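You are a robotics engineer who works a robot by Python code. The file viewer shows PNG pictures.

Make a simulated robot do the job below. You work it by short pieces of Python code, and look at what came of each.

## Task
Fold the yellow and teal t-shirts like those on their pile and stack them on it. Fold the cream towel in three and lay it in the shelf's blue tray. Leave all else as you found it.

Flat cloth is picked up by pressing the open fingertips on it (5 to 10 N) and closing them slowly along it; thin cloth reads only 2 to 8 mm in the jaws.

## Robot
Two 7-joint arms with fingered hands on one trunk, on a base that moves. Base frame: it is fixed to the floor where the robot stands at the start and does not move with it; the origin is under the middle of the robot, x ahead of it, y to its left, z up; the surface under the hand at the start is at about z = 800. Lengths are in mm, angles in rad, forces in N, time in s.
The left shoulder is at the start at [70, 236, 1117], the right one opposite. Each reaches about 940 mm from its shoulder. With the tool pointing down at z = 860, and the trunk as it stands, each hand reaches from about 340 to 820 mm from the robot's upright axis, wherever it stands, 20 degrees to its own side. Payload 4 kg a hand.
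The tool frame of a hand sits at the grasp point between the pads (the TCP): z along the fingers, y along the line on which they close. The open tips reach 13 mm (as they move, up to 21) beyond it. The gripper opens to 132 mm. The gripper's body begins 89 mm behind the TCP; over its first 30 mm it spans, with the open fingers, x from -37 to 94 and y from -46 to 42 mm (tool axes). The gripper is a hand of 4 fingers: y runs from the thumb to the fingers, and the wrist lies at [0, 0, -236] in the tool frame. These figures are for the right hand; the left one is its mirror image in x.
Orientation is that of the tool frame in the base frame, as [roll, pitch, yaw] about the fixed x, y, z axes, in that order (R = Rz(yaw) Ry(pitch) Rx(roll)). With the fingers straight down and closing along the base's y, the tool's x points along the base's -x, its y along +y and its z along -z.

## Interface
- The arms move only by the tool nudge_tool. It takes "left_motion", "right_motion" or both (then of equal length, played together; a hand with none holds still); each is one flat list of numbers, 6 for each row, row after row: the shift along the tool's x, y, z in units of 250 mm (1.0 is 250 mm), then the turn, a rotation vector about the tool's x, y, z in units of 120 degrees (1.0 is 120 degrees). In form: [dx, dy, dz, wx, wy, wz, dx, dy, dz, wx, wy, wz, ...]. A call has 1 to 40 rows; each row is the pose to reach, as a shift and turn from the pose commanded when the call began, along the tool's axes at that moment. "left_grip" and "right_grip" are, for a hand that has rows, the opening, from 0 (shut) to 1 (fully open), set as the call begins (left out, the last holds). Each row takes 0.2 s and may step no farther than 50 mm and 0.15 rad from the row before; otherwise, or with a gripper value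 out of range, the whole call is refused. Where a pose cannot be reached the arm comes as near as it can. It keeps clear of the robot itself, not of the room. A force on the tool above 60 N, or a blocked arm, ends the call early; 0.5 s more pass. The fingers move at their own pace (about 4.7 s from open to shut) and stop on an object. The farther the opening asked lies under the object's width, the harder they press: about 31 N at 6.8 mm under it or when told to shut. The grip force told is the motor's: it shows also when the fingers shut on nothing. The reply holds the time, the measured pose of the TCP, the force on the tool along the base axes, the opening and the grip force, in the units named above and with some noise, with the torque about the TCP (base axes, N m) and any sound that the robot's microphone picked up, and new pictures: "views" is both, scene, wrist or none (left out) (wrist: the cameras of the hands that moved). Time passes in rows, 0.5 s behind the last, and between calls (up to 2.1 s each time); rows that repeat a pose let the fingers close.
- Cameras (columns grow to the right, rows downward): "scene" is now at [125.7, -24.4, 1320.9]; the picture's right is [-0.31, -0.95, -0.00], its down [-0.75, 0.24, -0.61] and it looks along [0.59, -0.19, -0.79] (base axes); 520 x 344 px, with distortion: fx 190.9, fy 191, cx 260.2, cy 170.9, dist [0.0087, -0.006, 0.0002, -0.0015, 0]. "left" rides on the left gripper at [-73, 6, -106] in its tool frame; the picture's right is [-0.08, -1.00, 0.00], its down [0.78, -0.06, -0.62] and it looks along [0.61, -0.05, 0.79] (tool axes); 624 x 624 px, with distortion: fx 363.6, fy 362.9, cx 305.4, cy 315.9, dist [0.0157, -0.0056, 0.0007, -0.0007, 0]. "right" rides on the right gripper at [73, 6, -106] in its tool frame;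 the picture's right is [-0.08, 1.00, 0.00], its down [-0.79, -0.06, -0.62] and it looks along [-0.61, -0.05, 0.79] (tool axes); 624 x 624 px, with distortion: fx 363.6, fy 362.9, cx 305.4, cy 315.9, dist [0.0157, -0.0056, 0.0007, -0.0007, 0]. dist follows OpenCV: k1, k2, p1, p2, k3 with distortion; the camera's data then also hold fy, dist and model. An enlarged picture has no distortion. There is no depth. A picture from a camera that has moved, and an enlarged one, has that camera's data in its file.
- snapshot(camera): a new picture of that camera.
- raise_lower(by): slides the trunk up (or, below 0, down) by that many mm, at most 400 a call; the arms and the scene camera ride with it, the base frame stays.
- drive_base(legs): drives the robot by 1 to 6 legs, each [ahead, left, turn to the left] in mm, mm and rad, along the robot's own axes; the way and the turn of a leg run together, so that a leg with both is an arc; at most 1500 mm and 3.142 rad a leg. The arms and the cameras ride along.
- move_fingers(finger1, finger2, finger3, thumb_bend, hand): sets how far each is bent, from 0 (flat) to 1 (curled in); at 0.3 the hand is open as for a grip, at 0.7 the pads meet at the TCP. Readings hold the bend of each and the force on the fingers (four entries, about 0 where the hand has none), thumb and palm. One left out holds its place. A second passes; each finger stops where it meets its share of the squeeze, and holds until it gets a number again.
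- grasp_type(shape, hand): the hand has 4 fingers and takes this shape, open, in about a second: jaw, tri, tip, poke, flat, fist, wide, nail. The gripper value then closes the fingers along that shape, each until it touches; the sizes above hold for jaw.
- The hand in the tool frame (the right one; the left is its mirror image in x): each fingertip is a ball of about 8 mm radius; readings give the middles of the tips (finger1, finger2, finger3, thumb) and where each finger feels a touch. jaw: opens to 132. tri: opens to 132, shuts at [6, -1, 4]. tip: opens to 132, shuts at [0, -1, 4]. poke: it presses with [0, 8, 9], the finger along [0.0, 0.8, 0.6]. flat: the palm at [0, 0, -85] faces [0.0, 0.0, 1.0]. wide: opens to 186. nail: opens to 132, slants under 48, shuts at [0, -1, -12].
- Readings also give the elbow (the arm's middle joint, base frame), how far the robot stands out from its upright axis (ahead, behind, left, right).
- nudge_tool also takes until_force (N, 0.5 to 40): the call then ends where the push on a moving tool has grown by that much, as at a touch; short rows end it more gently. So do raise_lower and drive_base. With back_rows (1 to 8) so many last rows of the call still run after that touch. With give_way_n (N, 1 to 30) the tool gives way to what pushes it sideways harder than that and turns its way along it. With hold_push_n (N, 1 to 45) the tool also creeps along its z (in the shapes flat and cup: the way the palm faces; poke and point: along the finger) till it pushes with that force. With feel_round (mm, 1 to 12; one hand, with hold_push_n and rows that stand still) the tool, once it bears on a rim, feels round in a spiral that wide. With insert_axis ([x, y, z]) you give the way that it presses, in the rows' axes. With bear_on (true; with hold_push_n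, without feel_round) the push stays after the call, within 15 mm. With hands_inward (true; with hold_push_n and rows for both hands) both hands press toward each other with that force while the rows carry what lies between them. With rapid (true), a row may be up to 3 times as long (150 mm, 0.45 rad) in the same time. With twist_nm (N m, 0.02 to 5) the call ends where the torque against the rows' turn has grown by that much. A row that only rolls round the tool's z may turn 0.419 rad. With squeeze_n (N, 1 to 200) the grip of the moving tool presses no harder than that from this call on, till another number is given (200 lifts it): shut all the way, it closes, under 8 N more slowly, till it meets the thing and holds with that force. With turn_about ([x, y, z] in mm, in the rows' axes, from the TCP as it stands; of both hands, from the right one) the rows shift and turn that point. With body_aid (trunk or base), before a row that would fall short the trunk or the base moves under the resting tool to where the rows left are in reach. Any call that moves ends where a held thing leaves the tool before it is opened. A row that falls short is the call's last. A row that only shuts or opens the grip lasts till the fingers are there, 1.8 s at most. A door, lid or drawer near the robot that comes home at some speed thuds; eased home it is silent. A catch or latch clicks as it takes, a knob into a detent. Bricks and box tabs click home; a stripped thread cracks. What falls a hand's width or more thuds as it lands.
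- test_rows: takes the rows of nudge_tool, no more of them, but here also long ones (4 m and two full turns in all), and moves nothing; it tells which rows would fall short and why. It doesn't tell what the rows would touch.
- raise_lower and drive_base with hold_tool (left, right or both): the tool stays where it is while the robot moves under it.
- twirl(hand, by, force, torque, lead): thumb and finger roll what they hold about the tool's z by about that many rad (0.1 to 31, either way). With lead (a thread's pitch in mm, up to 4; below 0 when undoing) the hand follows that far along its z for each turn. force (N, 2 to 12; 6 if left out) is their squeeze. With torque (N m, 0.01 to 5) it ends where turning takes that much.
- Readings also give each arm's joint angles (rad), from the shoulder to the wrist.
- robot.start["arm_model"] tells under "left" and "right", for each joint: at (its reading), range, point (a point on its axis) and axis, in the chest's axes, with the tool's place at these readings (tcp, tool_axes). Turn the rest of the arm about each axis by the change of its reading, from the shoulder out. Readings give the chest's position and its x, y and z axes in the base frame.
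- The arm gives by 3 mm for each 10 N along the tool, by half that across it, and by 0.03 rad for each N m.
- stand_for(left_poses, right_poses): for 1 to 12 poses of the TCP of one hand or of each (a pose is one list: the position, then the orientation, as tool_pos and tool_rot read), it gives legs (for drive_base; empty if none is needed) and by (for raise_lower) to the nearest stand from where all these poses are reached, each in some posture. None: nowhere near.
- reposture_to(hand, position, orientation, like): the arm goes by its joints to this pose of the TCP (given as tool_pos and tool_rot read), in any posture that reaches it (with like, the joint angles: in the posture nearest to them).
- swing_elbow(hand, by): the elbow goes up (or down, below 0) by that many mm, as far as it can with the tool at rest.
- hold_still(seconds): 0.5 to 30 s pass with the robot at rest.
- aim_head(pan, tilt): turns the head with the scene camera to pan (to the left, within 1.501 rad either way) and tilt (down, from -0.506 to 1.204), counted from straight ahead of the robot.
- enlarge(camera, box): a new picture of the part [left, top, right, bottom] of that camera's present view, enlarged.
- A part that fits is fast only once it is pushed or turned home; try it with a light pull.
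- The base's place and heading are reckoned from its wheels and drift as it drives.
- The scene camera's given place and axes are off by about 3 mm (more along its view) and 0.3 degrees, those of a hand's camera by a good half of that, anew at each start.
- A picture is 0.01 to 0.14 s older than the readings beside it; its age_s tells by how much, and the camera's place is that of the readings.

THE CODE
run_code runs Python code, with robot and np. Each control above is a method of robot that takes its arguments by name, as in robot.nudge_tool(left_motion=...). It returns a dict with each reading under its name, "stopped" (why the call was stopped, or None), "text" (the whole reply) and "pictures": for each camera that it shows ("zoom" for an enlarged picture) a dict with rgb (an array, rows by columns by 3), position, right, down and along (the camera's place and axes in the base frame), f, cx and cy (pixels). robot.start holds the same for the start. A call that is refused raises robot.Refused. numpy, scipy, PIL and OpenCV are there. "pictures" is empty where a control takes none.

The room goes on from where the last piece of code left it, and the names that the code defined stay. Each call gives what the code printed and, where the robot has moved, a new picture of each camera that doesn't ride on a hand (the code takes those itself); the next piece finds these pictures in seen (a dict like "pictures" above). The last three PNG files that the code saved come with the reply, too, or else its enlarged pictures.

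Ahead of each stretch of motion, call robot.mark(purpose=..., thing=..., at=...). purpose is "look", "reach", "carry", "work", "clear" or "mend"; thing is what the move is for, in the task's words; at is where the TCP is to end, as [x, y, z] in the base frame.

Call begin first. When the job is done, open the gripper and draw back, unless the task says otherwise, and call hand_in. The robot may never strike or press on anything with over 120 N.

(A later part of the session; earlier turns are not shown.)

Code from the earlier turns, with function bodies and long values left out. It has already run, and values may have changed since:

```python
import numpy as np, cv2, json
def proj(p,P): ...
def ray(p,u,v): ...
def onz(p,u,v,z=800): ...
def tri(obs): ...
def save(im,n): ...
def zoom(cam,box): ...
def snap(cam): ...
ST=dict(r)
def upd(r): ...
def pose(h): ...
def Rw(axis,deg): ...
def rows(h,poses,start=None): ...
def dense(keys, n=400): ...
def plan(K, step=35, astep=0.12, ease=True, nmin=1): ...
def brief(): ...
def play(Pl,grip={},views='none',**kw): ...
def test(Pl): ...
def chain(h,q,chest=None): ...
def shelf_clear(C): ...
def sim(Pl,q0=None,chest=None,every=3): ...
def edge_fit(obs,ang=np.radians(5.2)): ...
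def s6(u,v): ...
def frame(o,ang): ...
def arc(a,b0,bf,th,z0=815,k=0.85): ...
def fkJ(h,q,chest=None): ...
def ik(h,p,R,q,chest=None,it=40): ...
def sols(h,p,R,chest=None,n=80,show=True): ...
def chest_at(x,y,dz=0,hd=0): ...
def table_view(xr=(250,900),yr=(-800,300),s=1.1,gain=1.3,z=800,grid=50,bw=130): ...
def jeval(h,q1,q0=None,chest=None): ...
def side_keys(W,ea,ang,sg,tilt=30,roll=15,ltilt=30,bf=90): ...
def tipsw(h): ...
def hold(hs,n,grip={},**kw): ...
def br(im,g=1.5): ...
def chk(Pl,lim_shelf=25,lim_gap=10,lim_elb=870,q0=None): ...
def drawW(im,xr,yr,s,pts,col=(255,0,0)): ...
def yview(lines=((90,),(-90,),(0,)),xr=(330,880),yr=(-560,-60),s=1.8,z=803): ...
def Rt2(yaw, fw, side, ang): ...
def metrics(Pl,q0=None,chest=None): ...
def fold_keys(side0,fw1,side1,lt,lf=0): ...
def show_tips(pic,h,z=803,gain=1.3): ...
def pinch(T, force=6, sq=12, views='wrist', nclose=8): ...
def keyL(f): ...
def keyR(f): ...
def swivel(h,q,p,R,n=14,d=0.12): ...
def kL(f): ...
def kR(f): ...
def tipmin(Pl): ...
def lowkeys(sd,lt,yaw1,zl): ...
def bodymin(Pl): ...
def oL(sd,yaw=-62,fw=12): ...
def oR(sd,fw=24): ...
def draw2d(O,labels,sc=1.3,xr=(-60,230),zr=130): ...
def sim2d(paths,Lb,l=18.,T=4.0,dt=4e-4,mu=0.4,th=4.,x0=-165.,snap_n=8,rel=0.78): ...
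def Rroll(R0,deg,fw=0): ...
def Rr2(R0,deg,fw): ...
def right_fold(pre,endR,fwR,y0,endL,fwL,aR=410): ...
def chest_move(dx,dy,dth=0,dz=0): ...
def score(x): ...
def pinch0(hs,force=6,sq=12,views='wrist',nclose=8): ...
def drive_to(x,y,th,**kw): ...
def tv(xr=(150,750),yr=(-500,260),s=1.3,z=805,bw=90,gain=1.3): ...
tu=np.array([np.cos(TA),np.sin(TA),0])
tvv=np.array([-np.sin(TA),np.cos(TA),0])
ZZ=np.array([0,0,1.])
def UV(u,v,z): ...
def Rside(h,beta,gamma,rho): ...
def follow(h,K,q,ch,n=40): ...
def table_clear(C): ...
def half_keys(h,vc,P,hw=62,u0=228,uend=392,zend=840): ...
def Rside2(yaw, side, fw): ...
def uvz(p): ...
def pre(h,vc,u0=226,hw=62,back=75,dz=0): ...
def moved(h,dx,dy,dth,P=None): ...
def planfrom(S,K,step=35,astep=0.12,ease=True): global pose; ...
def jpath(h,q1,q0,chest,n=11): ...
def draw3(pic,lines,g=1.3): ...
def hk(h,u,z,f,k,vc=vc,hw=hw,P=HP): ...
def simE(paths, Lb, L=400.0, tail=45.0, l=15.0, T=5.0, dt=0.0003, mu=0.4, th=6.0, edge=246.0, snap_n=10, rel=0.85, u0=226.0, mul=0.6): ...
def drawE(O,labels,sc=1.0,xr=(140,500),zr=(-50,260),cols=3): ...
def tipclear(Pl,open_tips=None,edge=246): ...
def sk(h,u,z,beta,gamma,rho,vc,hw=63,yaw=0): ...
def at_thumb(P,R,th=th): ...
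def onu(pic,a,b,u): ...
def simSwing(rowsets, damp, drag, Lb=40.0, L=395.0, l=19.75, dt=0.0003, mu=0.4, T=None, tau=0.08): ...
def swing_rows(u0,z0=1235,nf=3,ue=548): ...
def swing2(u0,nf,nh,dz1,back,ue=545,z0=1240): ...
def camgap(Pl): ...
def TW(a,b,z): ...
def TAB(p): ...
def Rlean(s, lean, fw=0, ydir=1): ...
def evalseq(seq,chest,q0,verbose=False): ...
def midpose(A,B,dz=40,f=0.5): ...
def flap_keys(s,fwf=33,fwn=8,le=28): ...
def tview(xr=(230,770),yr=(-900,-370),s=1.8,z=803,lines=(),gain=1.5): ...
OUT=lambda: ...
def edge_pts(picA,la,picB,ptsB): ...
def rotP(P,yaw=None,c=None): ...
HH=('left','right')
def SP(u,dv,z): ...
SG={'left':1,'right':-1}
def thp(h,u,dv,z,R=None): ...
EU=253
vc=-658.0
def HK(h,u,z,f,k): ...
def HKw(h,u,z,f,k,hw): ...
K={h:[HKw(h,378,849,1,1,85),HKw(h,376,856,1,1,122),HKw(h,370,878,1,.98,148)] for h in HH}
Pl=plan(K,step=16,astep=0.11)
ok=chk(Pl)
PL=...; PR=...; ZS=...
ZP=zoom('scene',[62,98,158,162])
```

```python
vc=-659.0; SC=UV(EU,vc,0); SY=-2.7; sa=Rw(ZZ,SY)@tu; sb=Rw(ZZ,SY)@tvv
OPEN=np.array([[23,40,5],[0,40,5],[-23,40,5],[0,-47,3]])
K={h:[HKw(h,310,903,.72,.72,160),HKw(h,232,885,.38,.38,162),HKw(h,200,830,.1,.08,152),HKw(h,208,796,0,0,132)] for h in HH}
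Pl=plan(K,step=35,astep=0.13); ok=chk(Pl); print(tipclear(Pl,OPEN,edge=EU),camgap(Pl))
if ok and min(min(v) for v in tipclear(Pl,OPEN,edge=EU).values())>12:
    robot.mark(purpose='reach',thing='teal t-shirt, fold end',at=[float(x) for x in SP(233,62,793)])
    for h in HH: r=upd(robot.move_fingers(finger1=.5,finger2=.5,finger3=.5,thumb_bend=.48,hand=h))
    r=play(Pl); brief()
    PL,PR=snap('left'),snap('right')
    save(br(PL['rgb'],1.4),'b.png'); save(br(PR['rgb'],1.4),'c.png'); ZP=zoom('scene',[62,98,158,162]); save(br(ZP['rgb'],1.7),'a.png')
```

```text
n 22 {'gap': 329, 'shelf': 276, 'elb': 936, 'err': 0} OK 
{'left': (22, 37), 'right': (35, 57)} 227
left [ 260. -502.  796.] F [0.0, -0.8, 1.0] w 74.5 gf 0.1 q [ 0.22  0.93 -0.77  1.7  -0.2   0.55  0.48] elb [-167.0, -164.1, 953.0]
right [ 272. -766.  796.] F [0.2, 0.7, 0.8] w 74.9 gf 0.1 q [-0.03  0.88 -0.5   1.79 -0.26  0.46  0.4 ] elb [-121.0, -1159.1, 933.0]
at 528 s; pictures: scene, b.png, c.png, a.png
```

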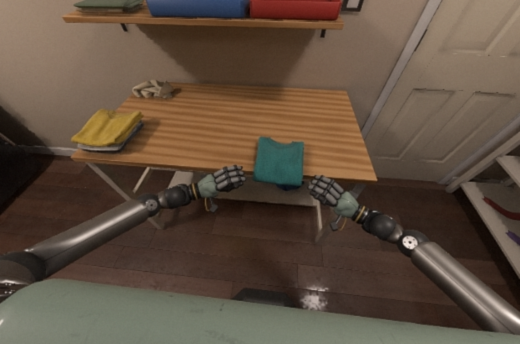

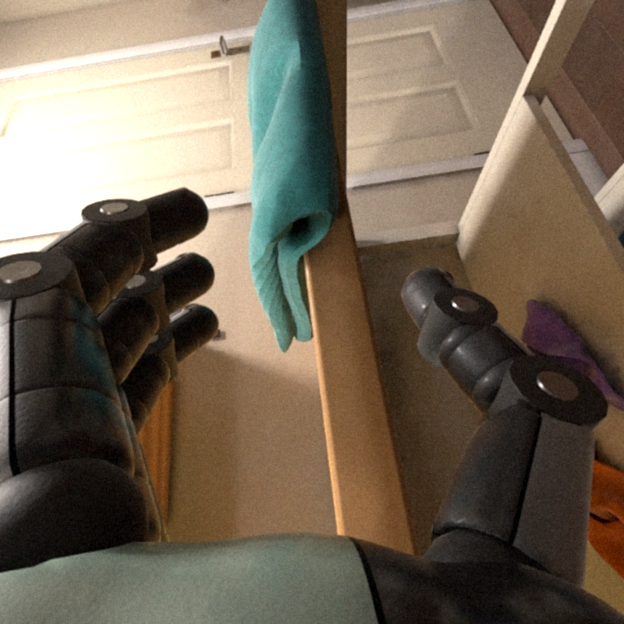

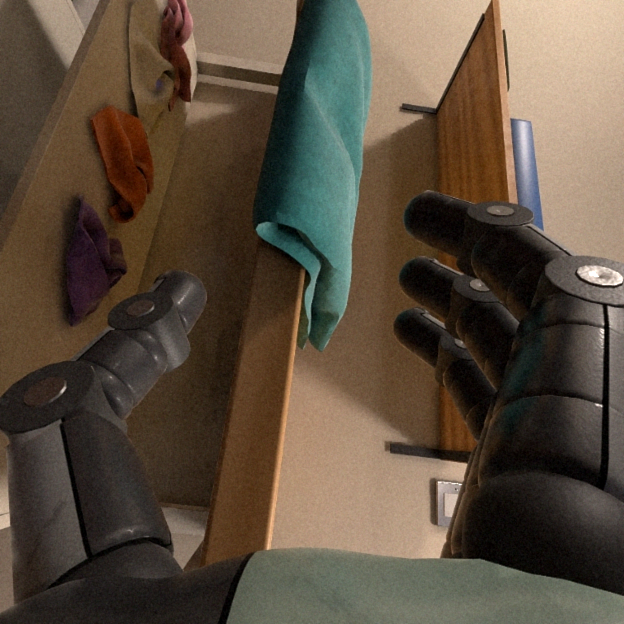

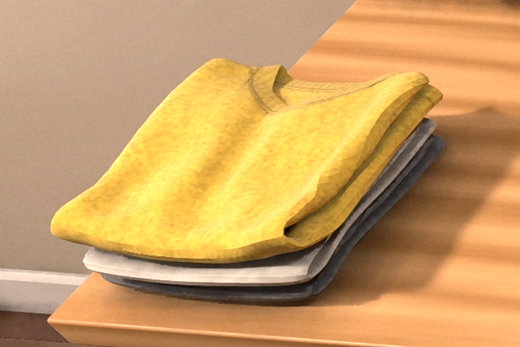

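```python
def onv(pic,a,b,v):
    d=ray(pic,a,b); o=pic['position']; return o+d*(v-o@tvv)/(d@tvv)
print('L',[uvz(onv(PL,a,b,-569)) for a,b in [(332,215),(322,209),(295,213),(278,245),(306,255),(325,238)]])
print('R',[uvz(onv(PR,a,b,-749)) for a,b in [(256,229),(270,221),(300,228),(322,262),(304,268),(280,248)]])
GU={'left':EU-21,'right':EU-17}
GR={h:rotP(hk(h,GU[h],793,0,0,vc=vc,hw=63)) for h in HH}
for h,P,n in(('left',PL,'b.png'),('right',PR,'c.png')):
    T=np.array(ST[h+'_fingertips'])@GR[h][1].T+GR[h][0]; print(h,uvz(GR[h][0]),[uvz(t) for t in T])
```

```text
L [array([ 227.9, -569. ,  781.9]), array([ 223.1, -569. ,  786.1]), array([ 223.1, -569. ,  797.9]), array([ 244. , -569. ,  808.6]), array([ 255.8, -569. ,  795.9]), array([ 243.8, -569. ,  785.6])]
R [array([ 226.7, -749. ,  771.1]), array([ 218.6, -749. ,  777.5]), array([ 220.6, -749. ,  790.8]), array([ 248.9, -749. ,  804.1]), array([ 258.5, -749. ,  795.5]), array([ 240.7, -749. ,  782.2])]
left [ 235.  -595.1  793. ] [array([ 210.8, -616.7,  826.4]), array([ 231.1, -606.2,  831.9]), array([ 251.3, -596.1,  836.7]), array([ 244.4, -592.5,  747.5])]
right [ 233.1 -721.1  793. ] [array([ 211. , -698.4,  827.4]), array([ 229.9, -710.8,  832.2]), array([ 249. , -722.6,  837. ]), array([ 242.8, -724.9,  748.2])]
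at 528 s; pictures: none, as the robot has not moved
```

```python
K={h:[(GR[h][0]+SG[h]*32*tvv-3*tu,GR[h][1]),GR[h]] for h in HH}
Pl=plan(K,step=20); ok=chk(Pl); print(tipclear(Pl,edge=EU),camgap(Pl))
if ok:
    r=play(Pl); brief()
    if not r['stopped'] and max(np.abs(ST[h+'_wrist_force']).max() for h in HH)<3:
        for h in HH:
            r=upd(robot.move_fingers(finger1=.65,finger2=.78,finger3=.65,thumb_bend=.78,hand=h)); print(r['stopped'],r[h+'_bend'])
        Pl=plan({h:[(GR[h][0]+[0,0,12]-1*sa,GR[h][1])] for h in HH},step=2.2)
        Pl={h:Pl[h]+[Pl[h][-1]]*2 for h in HH}
        r=play(Pl); brief()
        for h in HH: print(h,ST[h+'_bend'],[uvz(t) for t in tipsw(h)],np.linalg.norm(tipsw(h)[1]-tipsw(h)[3]))
    save(br(snap('left')['rgb'],1.4),'b.png'); save(br(snap('right')['rgb'],1.4),'c.png'); ZS=zoom('scene',[225,125,345,205]); save(br(ZS['rgb'],1.6),'a.png')
```

```text
n 6 {'gap': 192, 'shelf': 509, 'elb': 901, 'err': 0} OK 
{'left': (0, 16), 'right': (2, 26)} 82
left [ 288. -572.  793.] F [0.1, -0.7, 1.0] w 74.5 gf 0.0 q [ 0.3   0.77 -0.83  1.66 -0.23  0.42  0.43] elb [-133.0, -201.0, 920.9]
right [ 298. -697.  794.] F [-0.1, 0.4, 0.8] w 74.9 gf 0.1 q [ 0.12  0.73 -0.6   1.73 -0.3   0.34  0.36] elb [-87.9, -1114.9, 901.2]
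None [0.61, 0.66, 0.6, 0.65]
None [0.6, 0.66, 0.61, 0.65]
left [ 288. -572.  805.] F [0.1, -1.1, 0.7] w 17.2 gf 0.0 q [ 0.3   0.79 -0.82  1.7  -0.23  0.4   0.45] elb [-135.0, -196.7, 924.0]
right [ 296. -697.  805.] F [0.0, 0.9, 0.5] w 17.2 gf 0.0 q [ 0.12  0.74 -0.59  1.76 -0.31  0.32  0.37] elb [-88.9, -1119.1, 903.0]
left [0.64, 0.65, 0.64, 0.72] [array([ 215. , -614.2,  816.8]), array([ 233. , -599.3,  822.8]), array([ 253.8, -592.3,  825.6]), array([ 235.4, -595.4,  799.2])] 24.05992518691609
right [0.64, 0.65, 0.65, 0.72] [array([ 212.9, -702.6,  816.6]), array([ 230. , -715.9,  822.1]), array([ 251. , -725.4,  825.5]), array([ 232.8, -720.7,  799.8])] 22.943626565998624
at 534 s; pictures: scene, b.png, c.png, a.png
```

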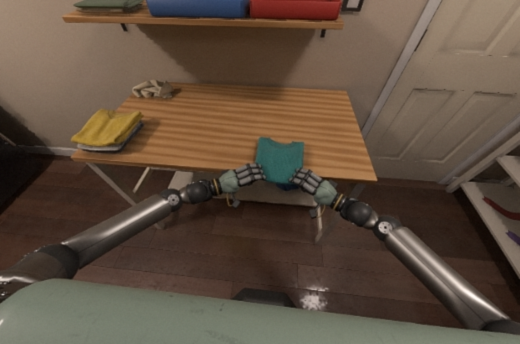

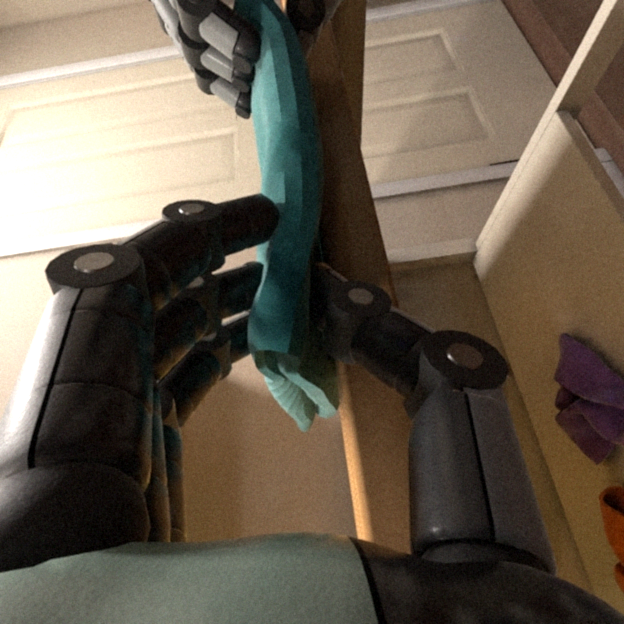

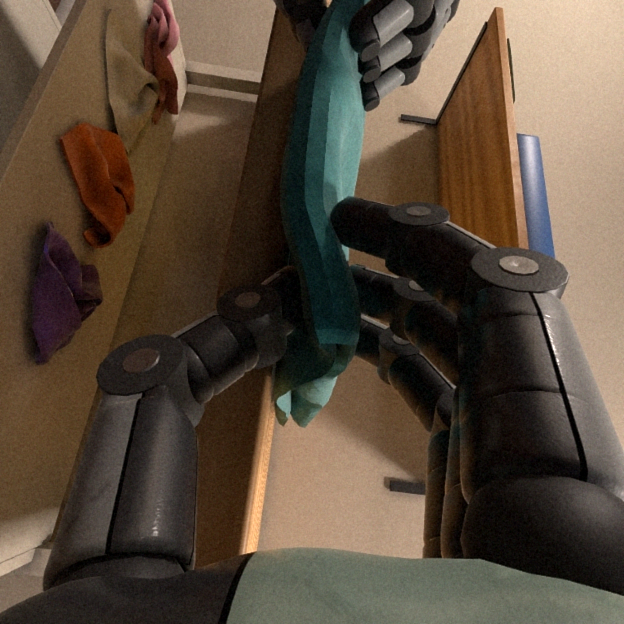

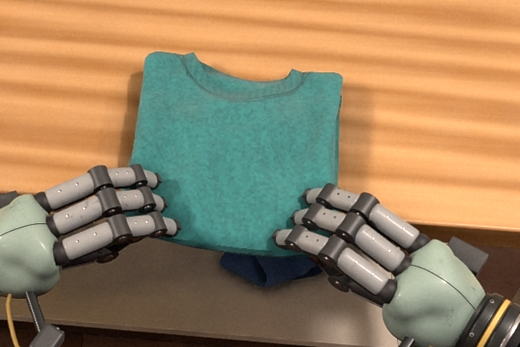

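```python
S0=snap('scene'); print([uvz(onz(S0,a,b,0)) for a,b in [(2,158),(18,150),(60,153),(2,250)]])
lift=[(237,850,29,-4,3,-659,-2.7),(271,920,27,-8,26,-660,-2.7),(343,995,25,-11,52,-660,-2),(413,1080,24,-12,72,-650,1.8)]
K={h:[sk(h,u,z,b,g,rho,v,63,yw) for (u,z,b,g,rho,v,yw) in lift] for h in HH}
Pl=plan(K,step=28,astep=0.11); ok=chk(Pl); print(tipclear(Pl,edge=EU),camgap(Pl))
if ok:
    robot.mark(purpose='carry',thing='teal t-shirt',at=[float(x) for x in UV(300,135,880)])
    r=play(Pl); brief(); print([ST[h+'_bend'] for h in HH])
    PL,PR=snap('left'),snap('right')
    save(br(PL['rgb'],1.4),'b.png'); save(br(PR['rgb'],1.4),'c.png'); ZS=zoom('scene',[210,75,360,175]); save(br(ZS['rgb'],1.6),'a.png')
```

```text
[array([ 788.4, 1969.6,    0. ]), array([ 902.9, 1905.4,    0. ]), array([ 907.7, 1450.6,    0. ]), array([  10.7, 1171.1,    0. ])]
n 17 {'gap': 192, 'shelf': 196, 'elb': 905, 'err': 0} OK 
{'left': (11, 18), 'right': (13, 29)} 89
left [ 464. -548. 1079.] F [0.1, -2.0, 0.4] w 16.8 gf 0.1 q [ 1.03  0.56 -0.56  1.39 -1.    0.18  2.19] elb [44.9, -238.1, 1036.0]
right [ 479. -674. 1080.] F [-0.2, 1.7, 0.3] w 16.4 gf 0.0 q [ 1.05  0.51 -0.48  1.28 -1.12  0.2   2.08] elb [129.9, -1035.1, 1037.0]
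[[0.64, 0.65, 0.64, 0.73], [0.65, 0.65, 0.65, 0.73]]
at 540 s; pictures: scene, b.png, c.png, a.png
```

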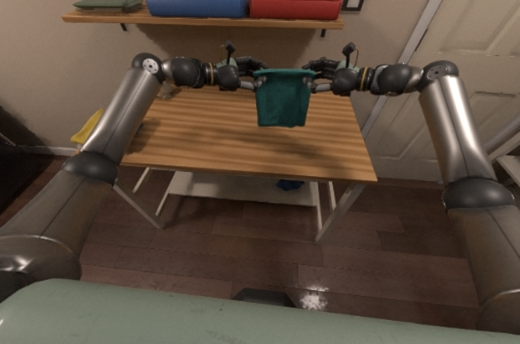

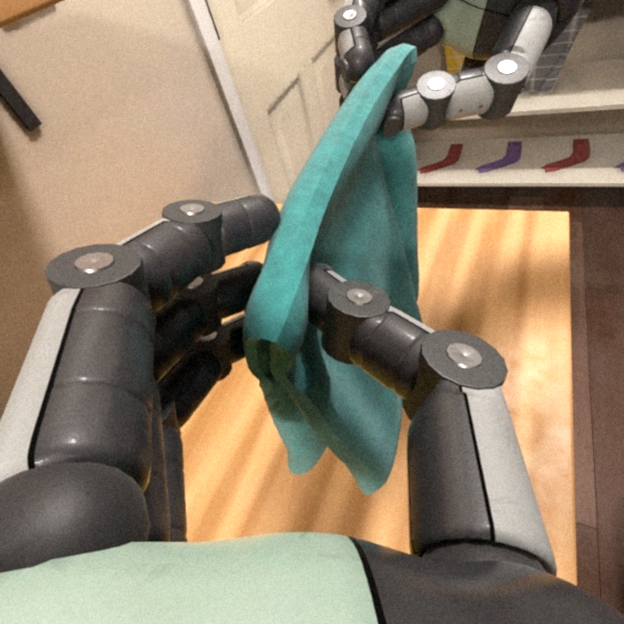

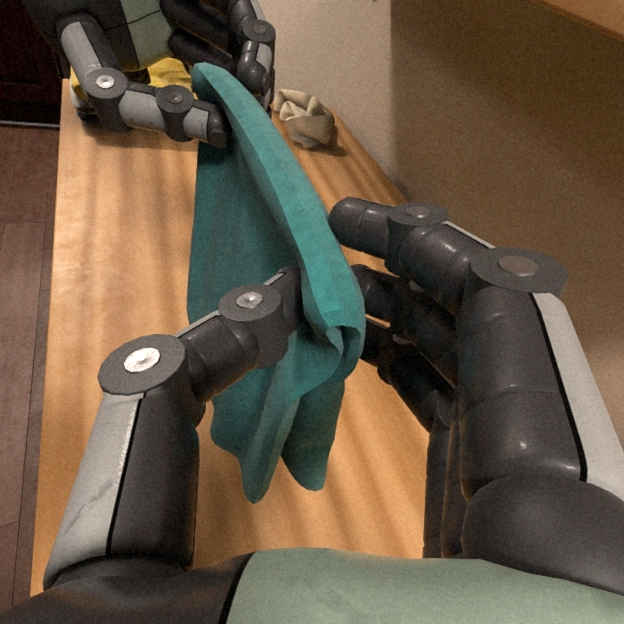

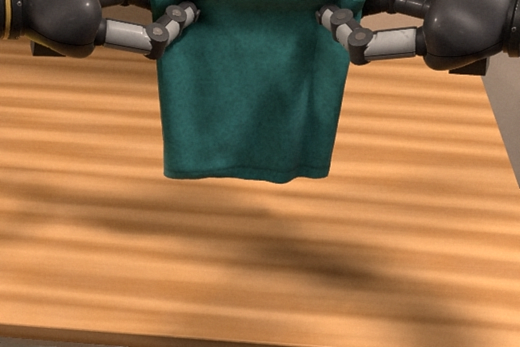

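```python
for n,obs in dict(lhem=[(PL,368,494),(ZS,164,178)],rhem=[(PR,254,503),(ZS,329,178)]).items():
    X,e=tri(obs); print(n,uvz(X),np.round(e,1))
print(uvz(onv(PL,297,474,-560)),uvz(onv(PR,315,490,-740)))
B=UV(-228,66,0); r=drive_to(B[0],B[1],ST['robot x, y, heading'][2]); brief(); print([ST[h+'_bend'] for h in HH],[uvz(pose(h)[0]) for h in HH])
PL,PR=snap('left'),snap('right')
save(br(PL['rgb'],1.4),'b.png'); save(br(PR['rgb'],1.4),'c.png'); ZS=zoom('scene',[215,100,350,190]); save(br(ZS['rgb'],1.6),'a.png')
```

```text
lhem [ 401.8 -567.5  896.1] [2. 2.]
rhem [ 411.3 -748.3  906. ] [3. 3.]
[ 452.4 -560.   901.8] [ 476.6 -740.   842.9]
drive [ 90.27 717.61   0.  ] None [-233.6, 45.1, 0.1] []
left [ 488.  176. 1080.] F [0.5, -1.9, 0.4] w 16.8 gf 0.0 q [ 1.03  0.56 -0.56  1.39 -1.    0.18  2.19] elb [66.9, 485.0, 1036.1]
right [ 503.   50. 1080.] F [-0.2, 2.0, 0.7] w 16.4 gf 0.1 q [ 1.04  0.52 -0.48  1.28 -1.12  0.2   2.08] elb [155.0, -311.1, 1037.1]
[[0.64, 0.65, 0.64, 0.73], [0.65, 0.65, 0.65, 0.73]] [array([ 501.9,  131.3, 1079.5]), array([ 505.6,    4.2, 1079.7])]
at 544 s; pictures: scene, b.png, c.png, a.png
```

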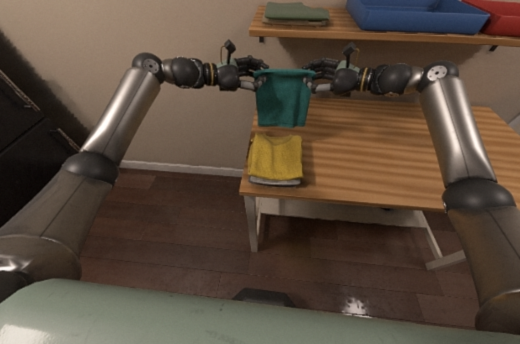

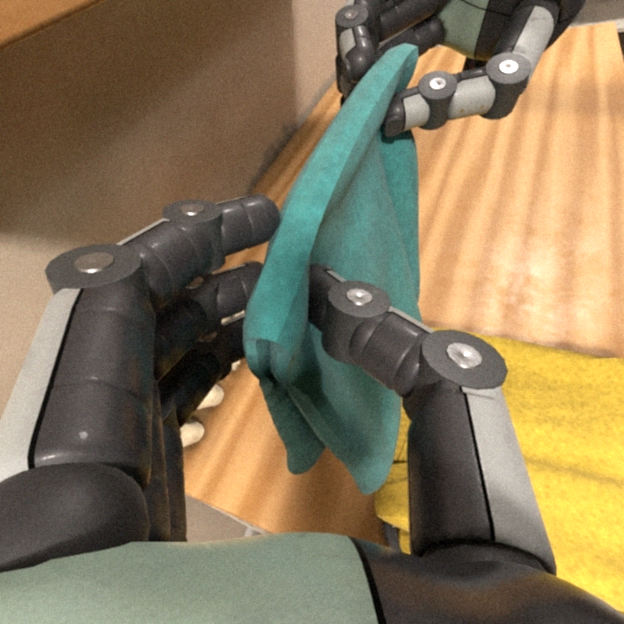

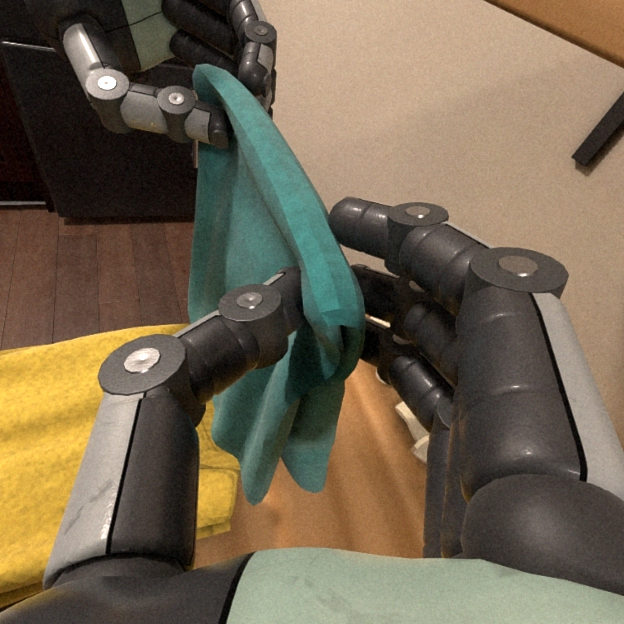

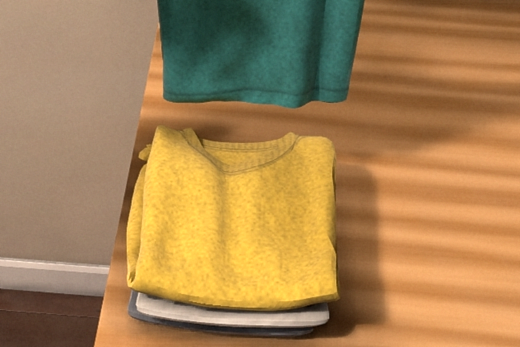

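```python
Z1=zoom('scene',[232,125,322,200]); im=br(Z1['rgb'],1.6); print(im.shape)
save(cv2.resize(im,None,fx=2,fy=2,interpolation=cv2.INTER_CUBIC),'a.png')
def uvgrid(pic,z,us,vs,g=1.5,sc=2):
    im=cv2.resize(br(pic['rgb'],g),None,fx=sc,fy=sc,interpolation=cv2.INTER_CUBIC)
    for u in us:
        q=proj(pic,np.array([UV(u,v,z) for v in np.linspace(vs[0],vs[-1],20)]))*sc
        q=q[np.isfinite(q).all(1)].astype(np.int32)
        if len(q)>1: cv2.polylines(im,[q],False,(255,0,0),1); cv2.putText(im,str(u),tuple(int(x) for x in q[0]),0,0.5,(0,0,255),1)
    for v in vs:
        q=proj(pic,np.array([UV(u,v,z) for u in np.linspace(us[0],us[-1],20)]))*sc
        q=q[np.isfinite(q).all(1)].astype(np.int32)
        if len(q)>1: cv2.polylines(im,[q],False,(255,0,0),1); cv2.putText(im,str(v),tuple(int(x) for x in q[-1]),0,0.5,(0,0,255),1)
    return im
save(uvgrid(Z1,845,[250,300,350,400,450,500],[-20,20,70,120,160]),'b.png')
```

```text
(347, 520, 3)
at 544 s; pictures: a.png, b.png
```

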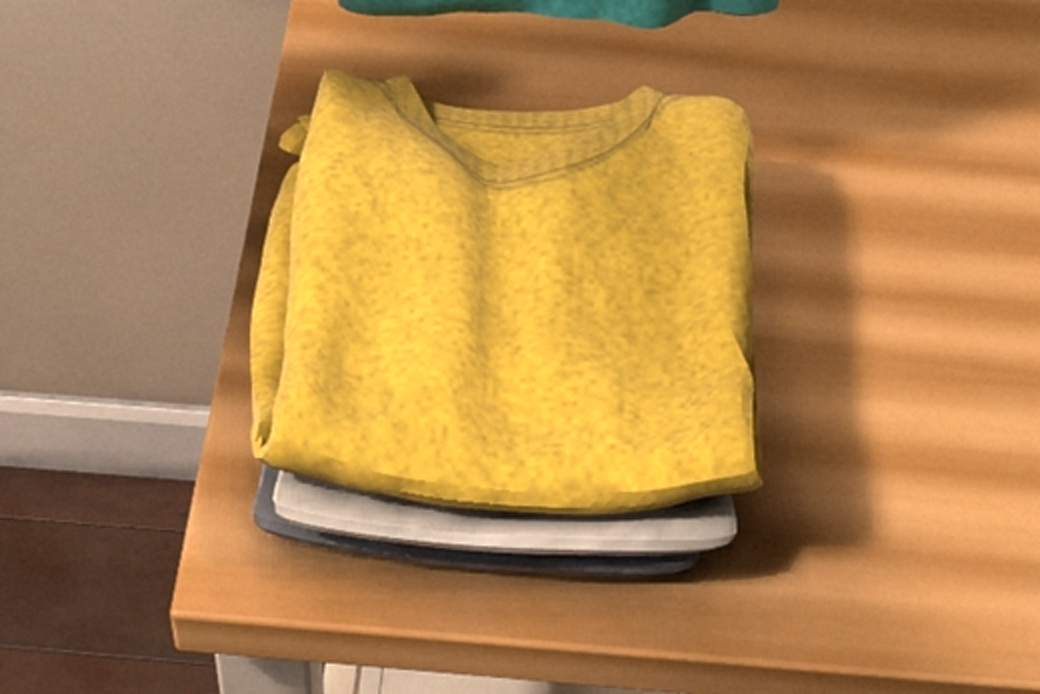

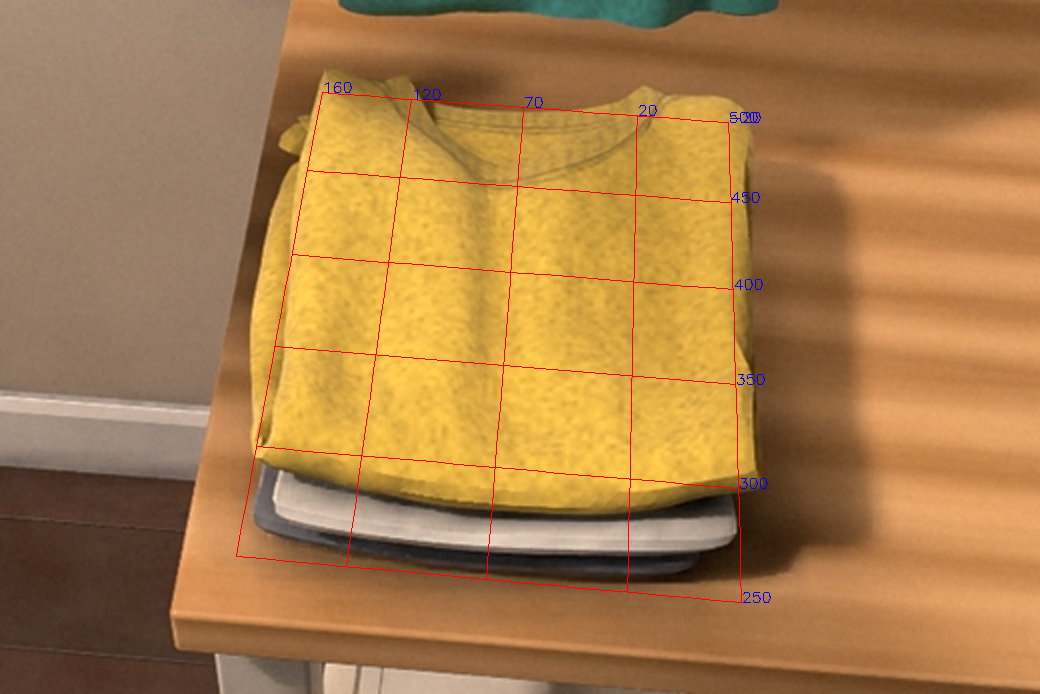

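```python
print('table corner',uvz(onz(Z1,86,306,800)),'grey near',uvz(onz(Z1,270,275,820)),uvz(onz(Z1,139,255,820)),uvz(onz(Z1,367,268,820)))
print('yellow right edge',[uvz(p) for p in edge_pts(Z1,[(376,75),(378,235)],PL,[(470,333),(550,347),(620,358)])])
print('yellow left edge',[uvz(p) for p in edge_pts(Z1,[(150,80),(136,215)],PR,[(2,351),(100,332),(185,323)])])
VP=68.0
lay=[(504,1058,24,-12,76),(485,1040,24,-12,76),(438,1025,24,-14,68),(392,999,24,-18,55),(357,966,24,-23,43),(326,924,25,-30,24)]
K={h:[sk(h,u,z,b,g,rho,VP,63,1.2) for (u,z,b,g,rho) in lay] for h in HH}
Pl=plan(K,step=22,astep=0.11); ok=chk(Pl); print(tipmin(Pl),bodymin(Pl),camgap(Pl))
if ok:
    r=play(Pl); brief(); print([ST[h+'_bend'] for h in HH])
    PL,PR=snap('left'),snap('right')
    save(br(PL['rgb'],1.3),'b.png'); save(br(PR['rgb'],1.3),'c.png'); Z1=zoom('scene',[222,120,332,200]); save(uvgrid(Z1,870,[250,300,350,400,450,500],[-20,20,70,120,160]),'a.png')
```

```text
table corner [252.  187.6 800. ] grey near [281.9  50.6 820. ] [289.5 151.3 820. ] [296.3 -22.3 820. ]
yellow right edge [array([446.4, -27.4, 854. ]), array([380.2, -25.8, 856.3]), array([331.6, -24.2, 860.3])]
yellow left edge [array([335.2, 155. , 863. ]), array([408.4, 158.7, 868.8]), array([483. , 164.1, 860.6])]
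n 15 {'gap': 177, 'shelf': 114, 'elb': 973, 'err': 0} OK 
{'left': 912, 'right': 912} {'left': 896, 'right': 896} 83
left [311. 161. 924.] F [0.1, -1.1, 0.7] w 16.8 gf 0.0 q [ 0.67  0.87 -0.65  2.04 -0.91 -0.09  1.57] elb [-46.9, 556.9, 997.0]
right [325.  35. 924.] F [0.0, 0.7, 0.5] w 16.4 gf 0.0 q [ 0.6   0.81 -0.52  2.01 -1.02 -0.08  1.52] elb [46.9, -405.0, 976.0]
[[0.64, 0.65, 0.64, 0.73], [0.65, 0.65, 0.65, 0.73]]
at 548 s; pictures: scene, b.png, c.png, a.png
```

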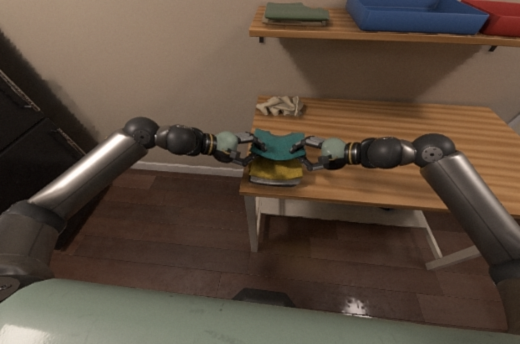

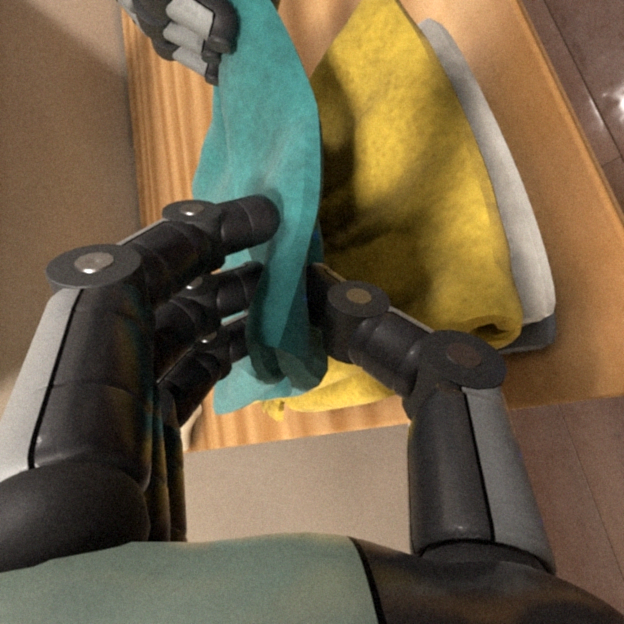

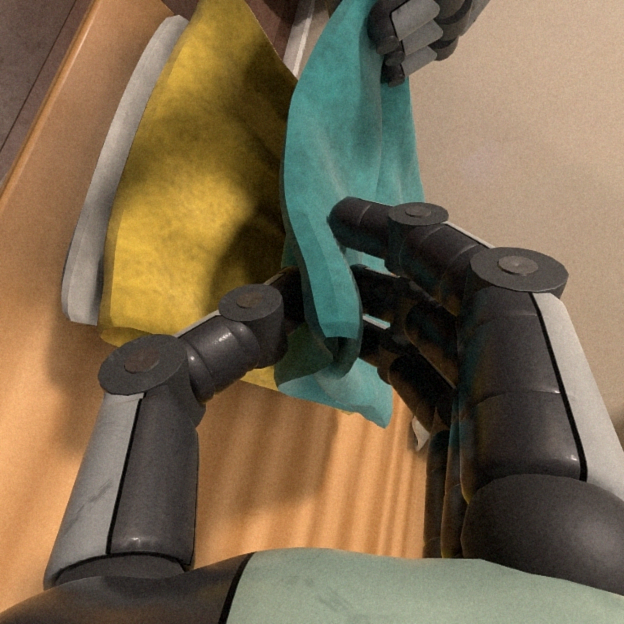

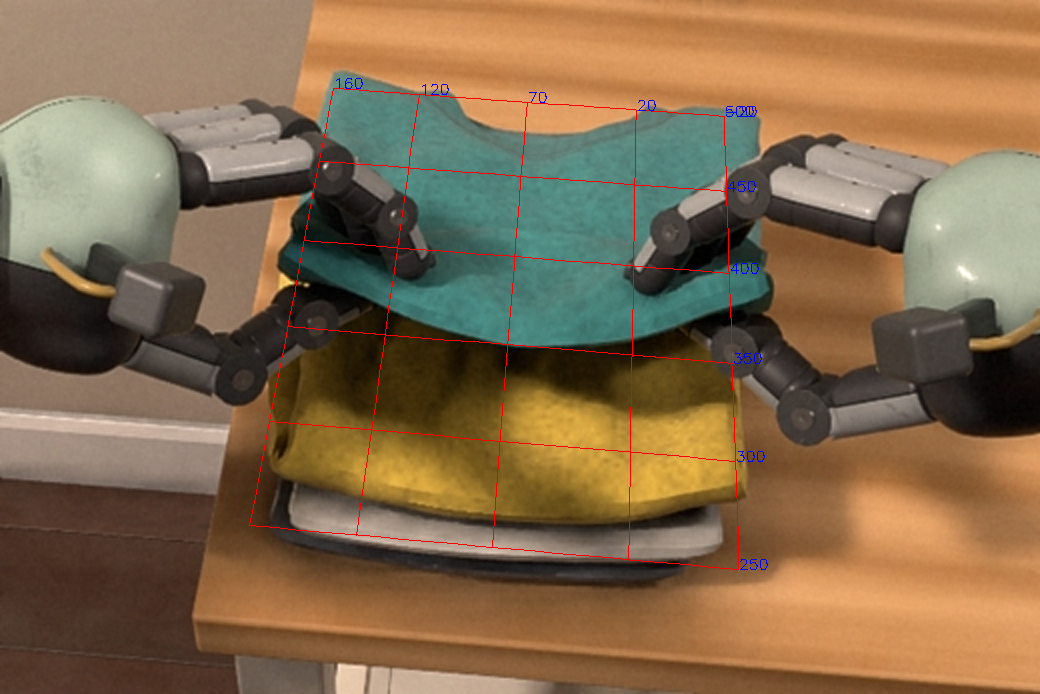

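```python
K={h:[sk(h,310,898,25,-34,11,VP+1,63,1.5),sk(h,300,880,25,-37,2,VP+1,63,1.5)] for h in HH}
Pl=plan(K,step=14,astep=0.11); ok=chk(Pl); print(tipmin(Pl),bodymin(Pl),camgap(Pl))
if ok:
    r=play(Pl); brief(); print([ST[h+'_bend'] for h in HH])
    PL,PR=snap('left'),snap('right')
    save(br(PL['rgb'],1.3),'b.png'); save(br(PR['rgb'],1.3),'c.png'); Z1=zoom('scene',[222,120,332,200]); save(uvgrid(Z1,878,[250,300,350,400,450,500],[-20,20,70,120,160]),'a.png')
```

```text
n 6 {'gap': 166, 'shelf': 331, 'elb': 977, 'err': 0} OK 
{'left': 868, 'right': 869} {'left': 860, 'right': 860} 79
left [285. 158. 880.] F [0.2, -1.0, 0.8] w 16.8 gf 0.0 q [ 0.68  0.89 -0.75  2.09 -0.94 -0.19  1.23] elb [-48.1, 559.0, 1000.0]
right [300.  34. 880.] F [0.2, 0.4, -0.1] w 16.4 gf 0.1 q [ 0.61  0.83 -0.62  2.05 -1.04 -0.17  1.16] elb [46.0, -408.9, 981.0]
[[0.64, 0.65, 0.64, 0.73], [0.65, 0.65, 0.65, 0.73]]
at 550 s; pictures: scene, b.png, c.png, a.png
```

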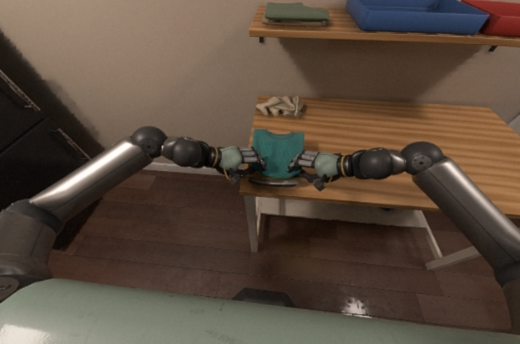

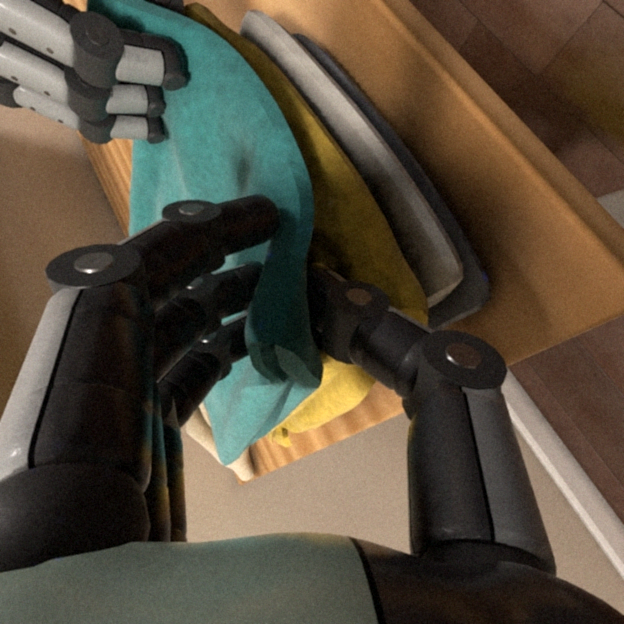

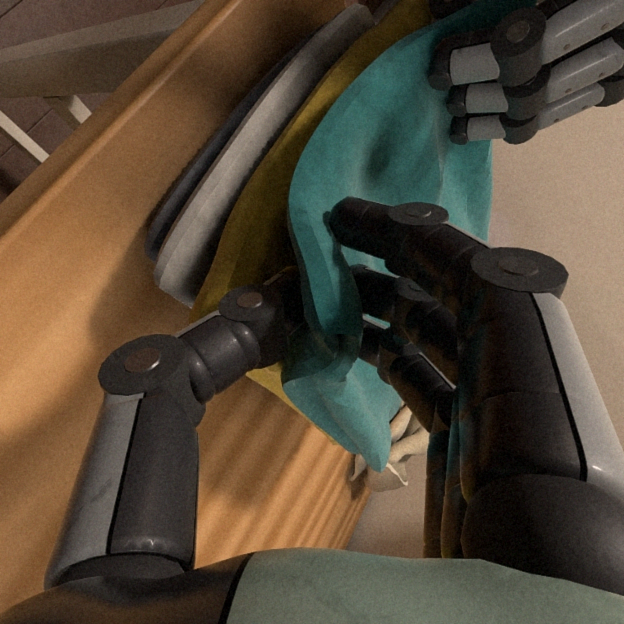

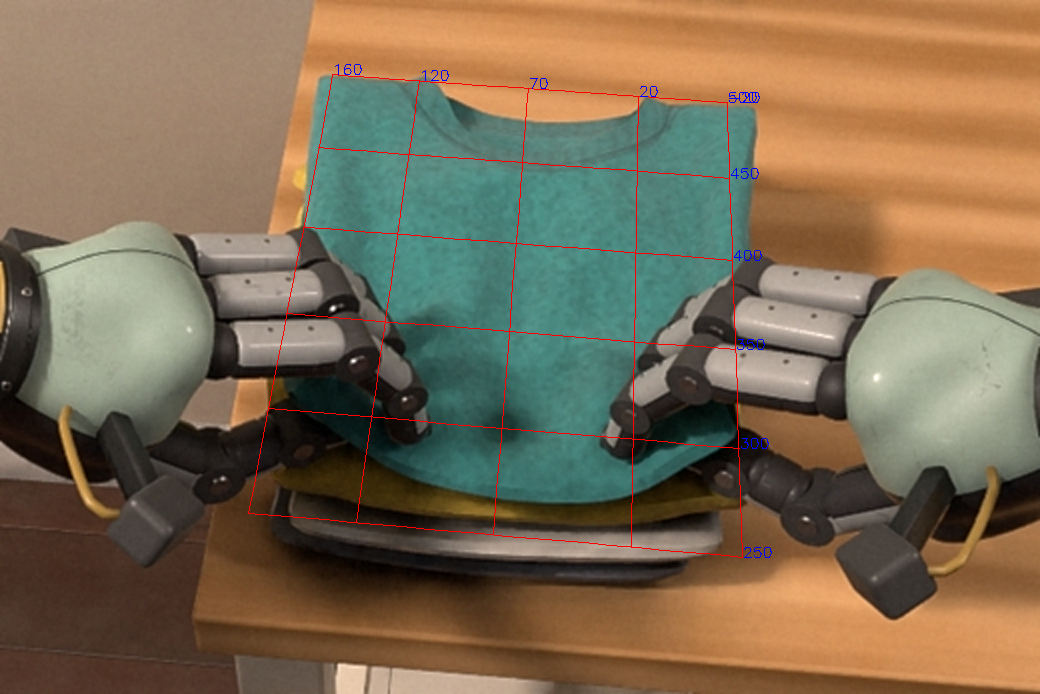

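```python
K={h:[sk(h,295,881,25,-37,2,VP+1,88,1.5),sk(h,287,886,25,-37,2,VP+1,116,1.5),sk(h,275,905,25,-37,2,VP+1,150,1.5)] for h in HH}
robot.mark(purpose='clear',thing='teal t-shirt',at=[float(x) for x in K['left'][-1][0]])
for h in HH: r=upd(robot.move_fingers(finger1=.5,finger2=.5,finger3=.5,thumb_bend=.70,hand=h)); print(r['stopped'],r[h+'_bend'])
Pl=plan(K,step=15,astep=0.11); ok=chk(Pl); print(tipmin(Pl),bodymin(Pl),camgap(Pl))
if ok:
    r=play(Pl); brief(); print([ST[h+'_bend'] for h in HH])
    PL,PR=snap('left'),snap('right')
    save(br(PL['rgb'],1.3),'b.png'); save(br(PR['rgb'],1.3),'c.png'); Z1=zoom('scene',[222,120,332,200]); save(uvgrid(Z1,878,[250,300,350,400,450,500],[-20,20,70,120,160]),'a.png')
```

```text
None [0.54, 0.51, 0.54, 0.7]
None [0.53, 0.5, 0.54, 0.7]
n 9 {'gap': 178, 'shelf': 363, 'elb': 983, 'err': 0} OK 
{'left': 862, 'right': 863} {'left': 861, 'right': 861} 69
left [250. 243. 905.] F [-0.1, -0.7, 0.6] w 40.6 gf 0.0 q [ 0.56  1.18 -0.61  2.18 -0.86  0.04  1.22] elb [-118.8, 609.9, 1057.1]
right [286. -55. 905.] F [-0.1, 0.6, 0.5] w 40.6 gf 0.0 q [ 0.5   1.09 -0.46  2.12 -1.01  0.06  1.16] elb [-4.0, -470.9, 1029.9]
[[0.5, 0.5, 0.5, 0.7], [0.5, 0.5, 0.5, 0.7]]
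at 555 s; pictures: scene, b.png, c.png, a.png
```

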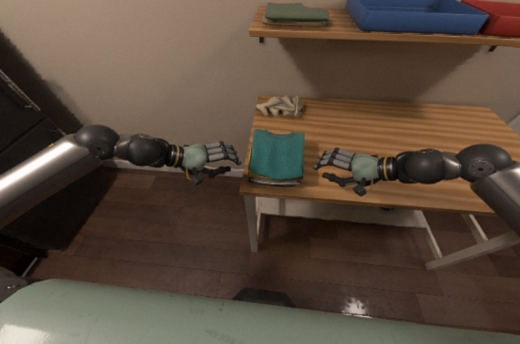

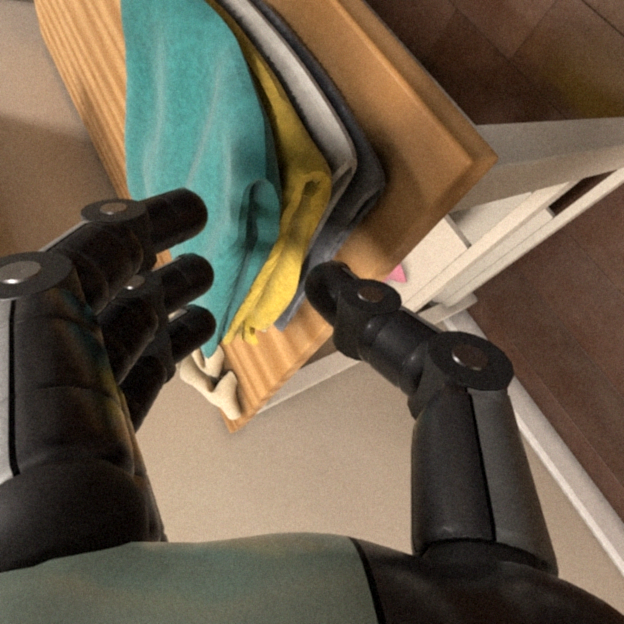

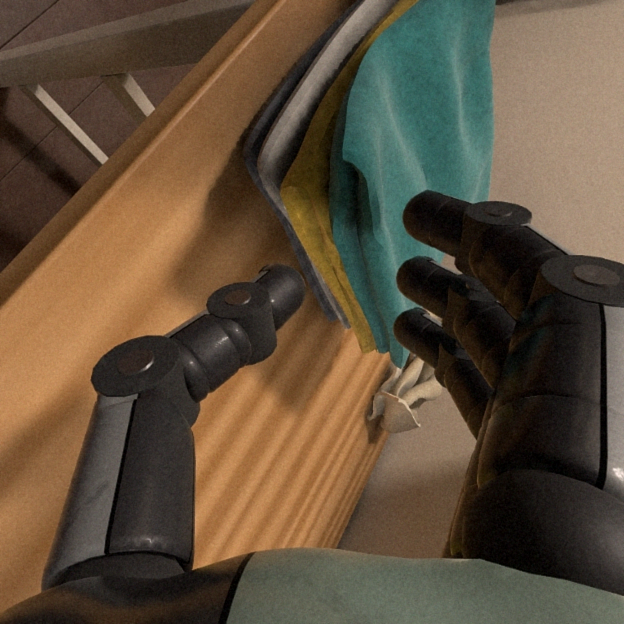

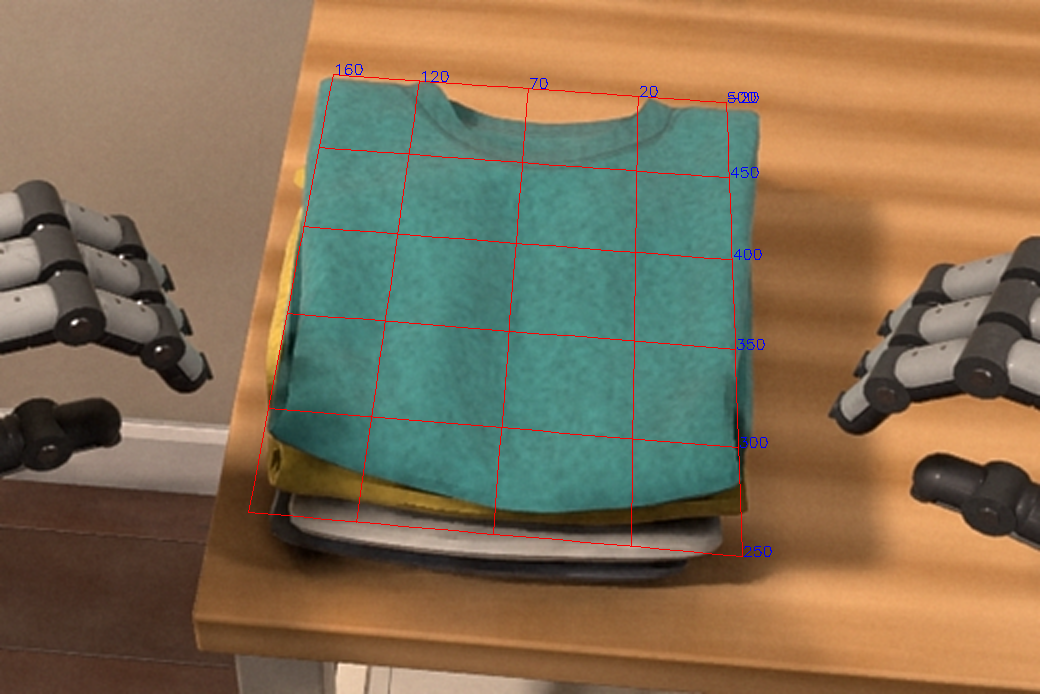

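```python
ZT=zoom('scene',[248,85,314,129]); save(uvgrid(ZT,800,[650,700,750,800,850],[-50,0,50,100,150,190],g=1.7),'a.png')
ZSm=zoom('scene',[252,0,342,40]); save(cv2.resize(br(ZSm['rgb'],1.7),None,fx=2,fy=2,interpolation=cv2.INTER_CUBIC),'b.png')
ZB=zoom('scene',[335,0,500,60]); save(cv2.resize(br(ZB['rgb'],1.7),None,fx=2,fy=2,interpolation=cv2.INTER_CUBIC),'c.png')
S0=snap('scene'); print(uvz(S0['position']))
```

```text
[ -99.9   75.5 1372.4]
at 555 s; pictures: a.png, b.png, c.png
```

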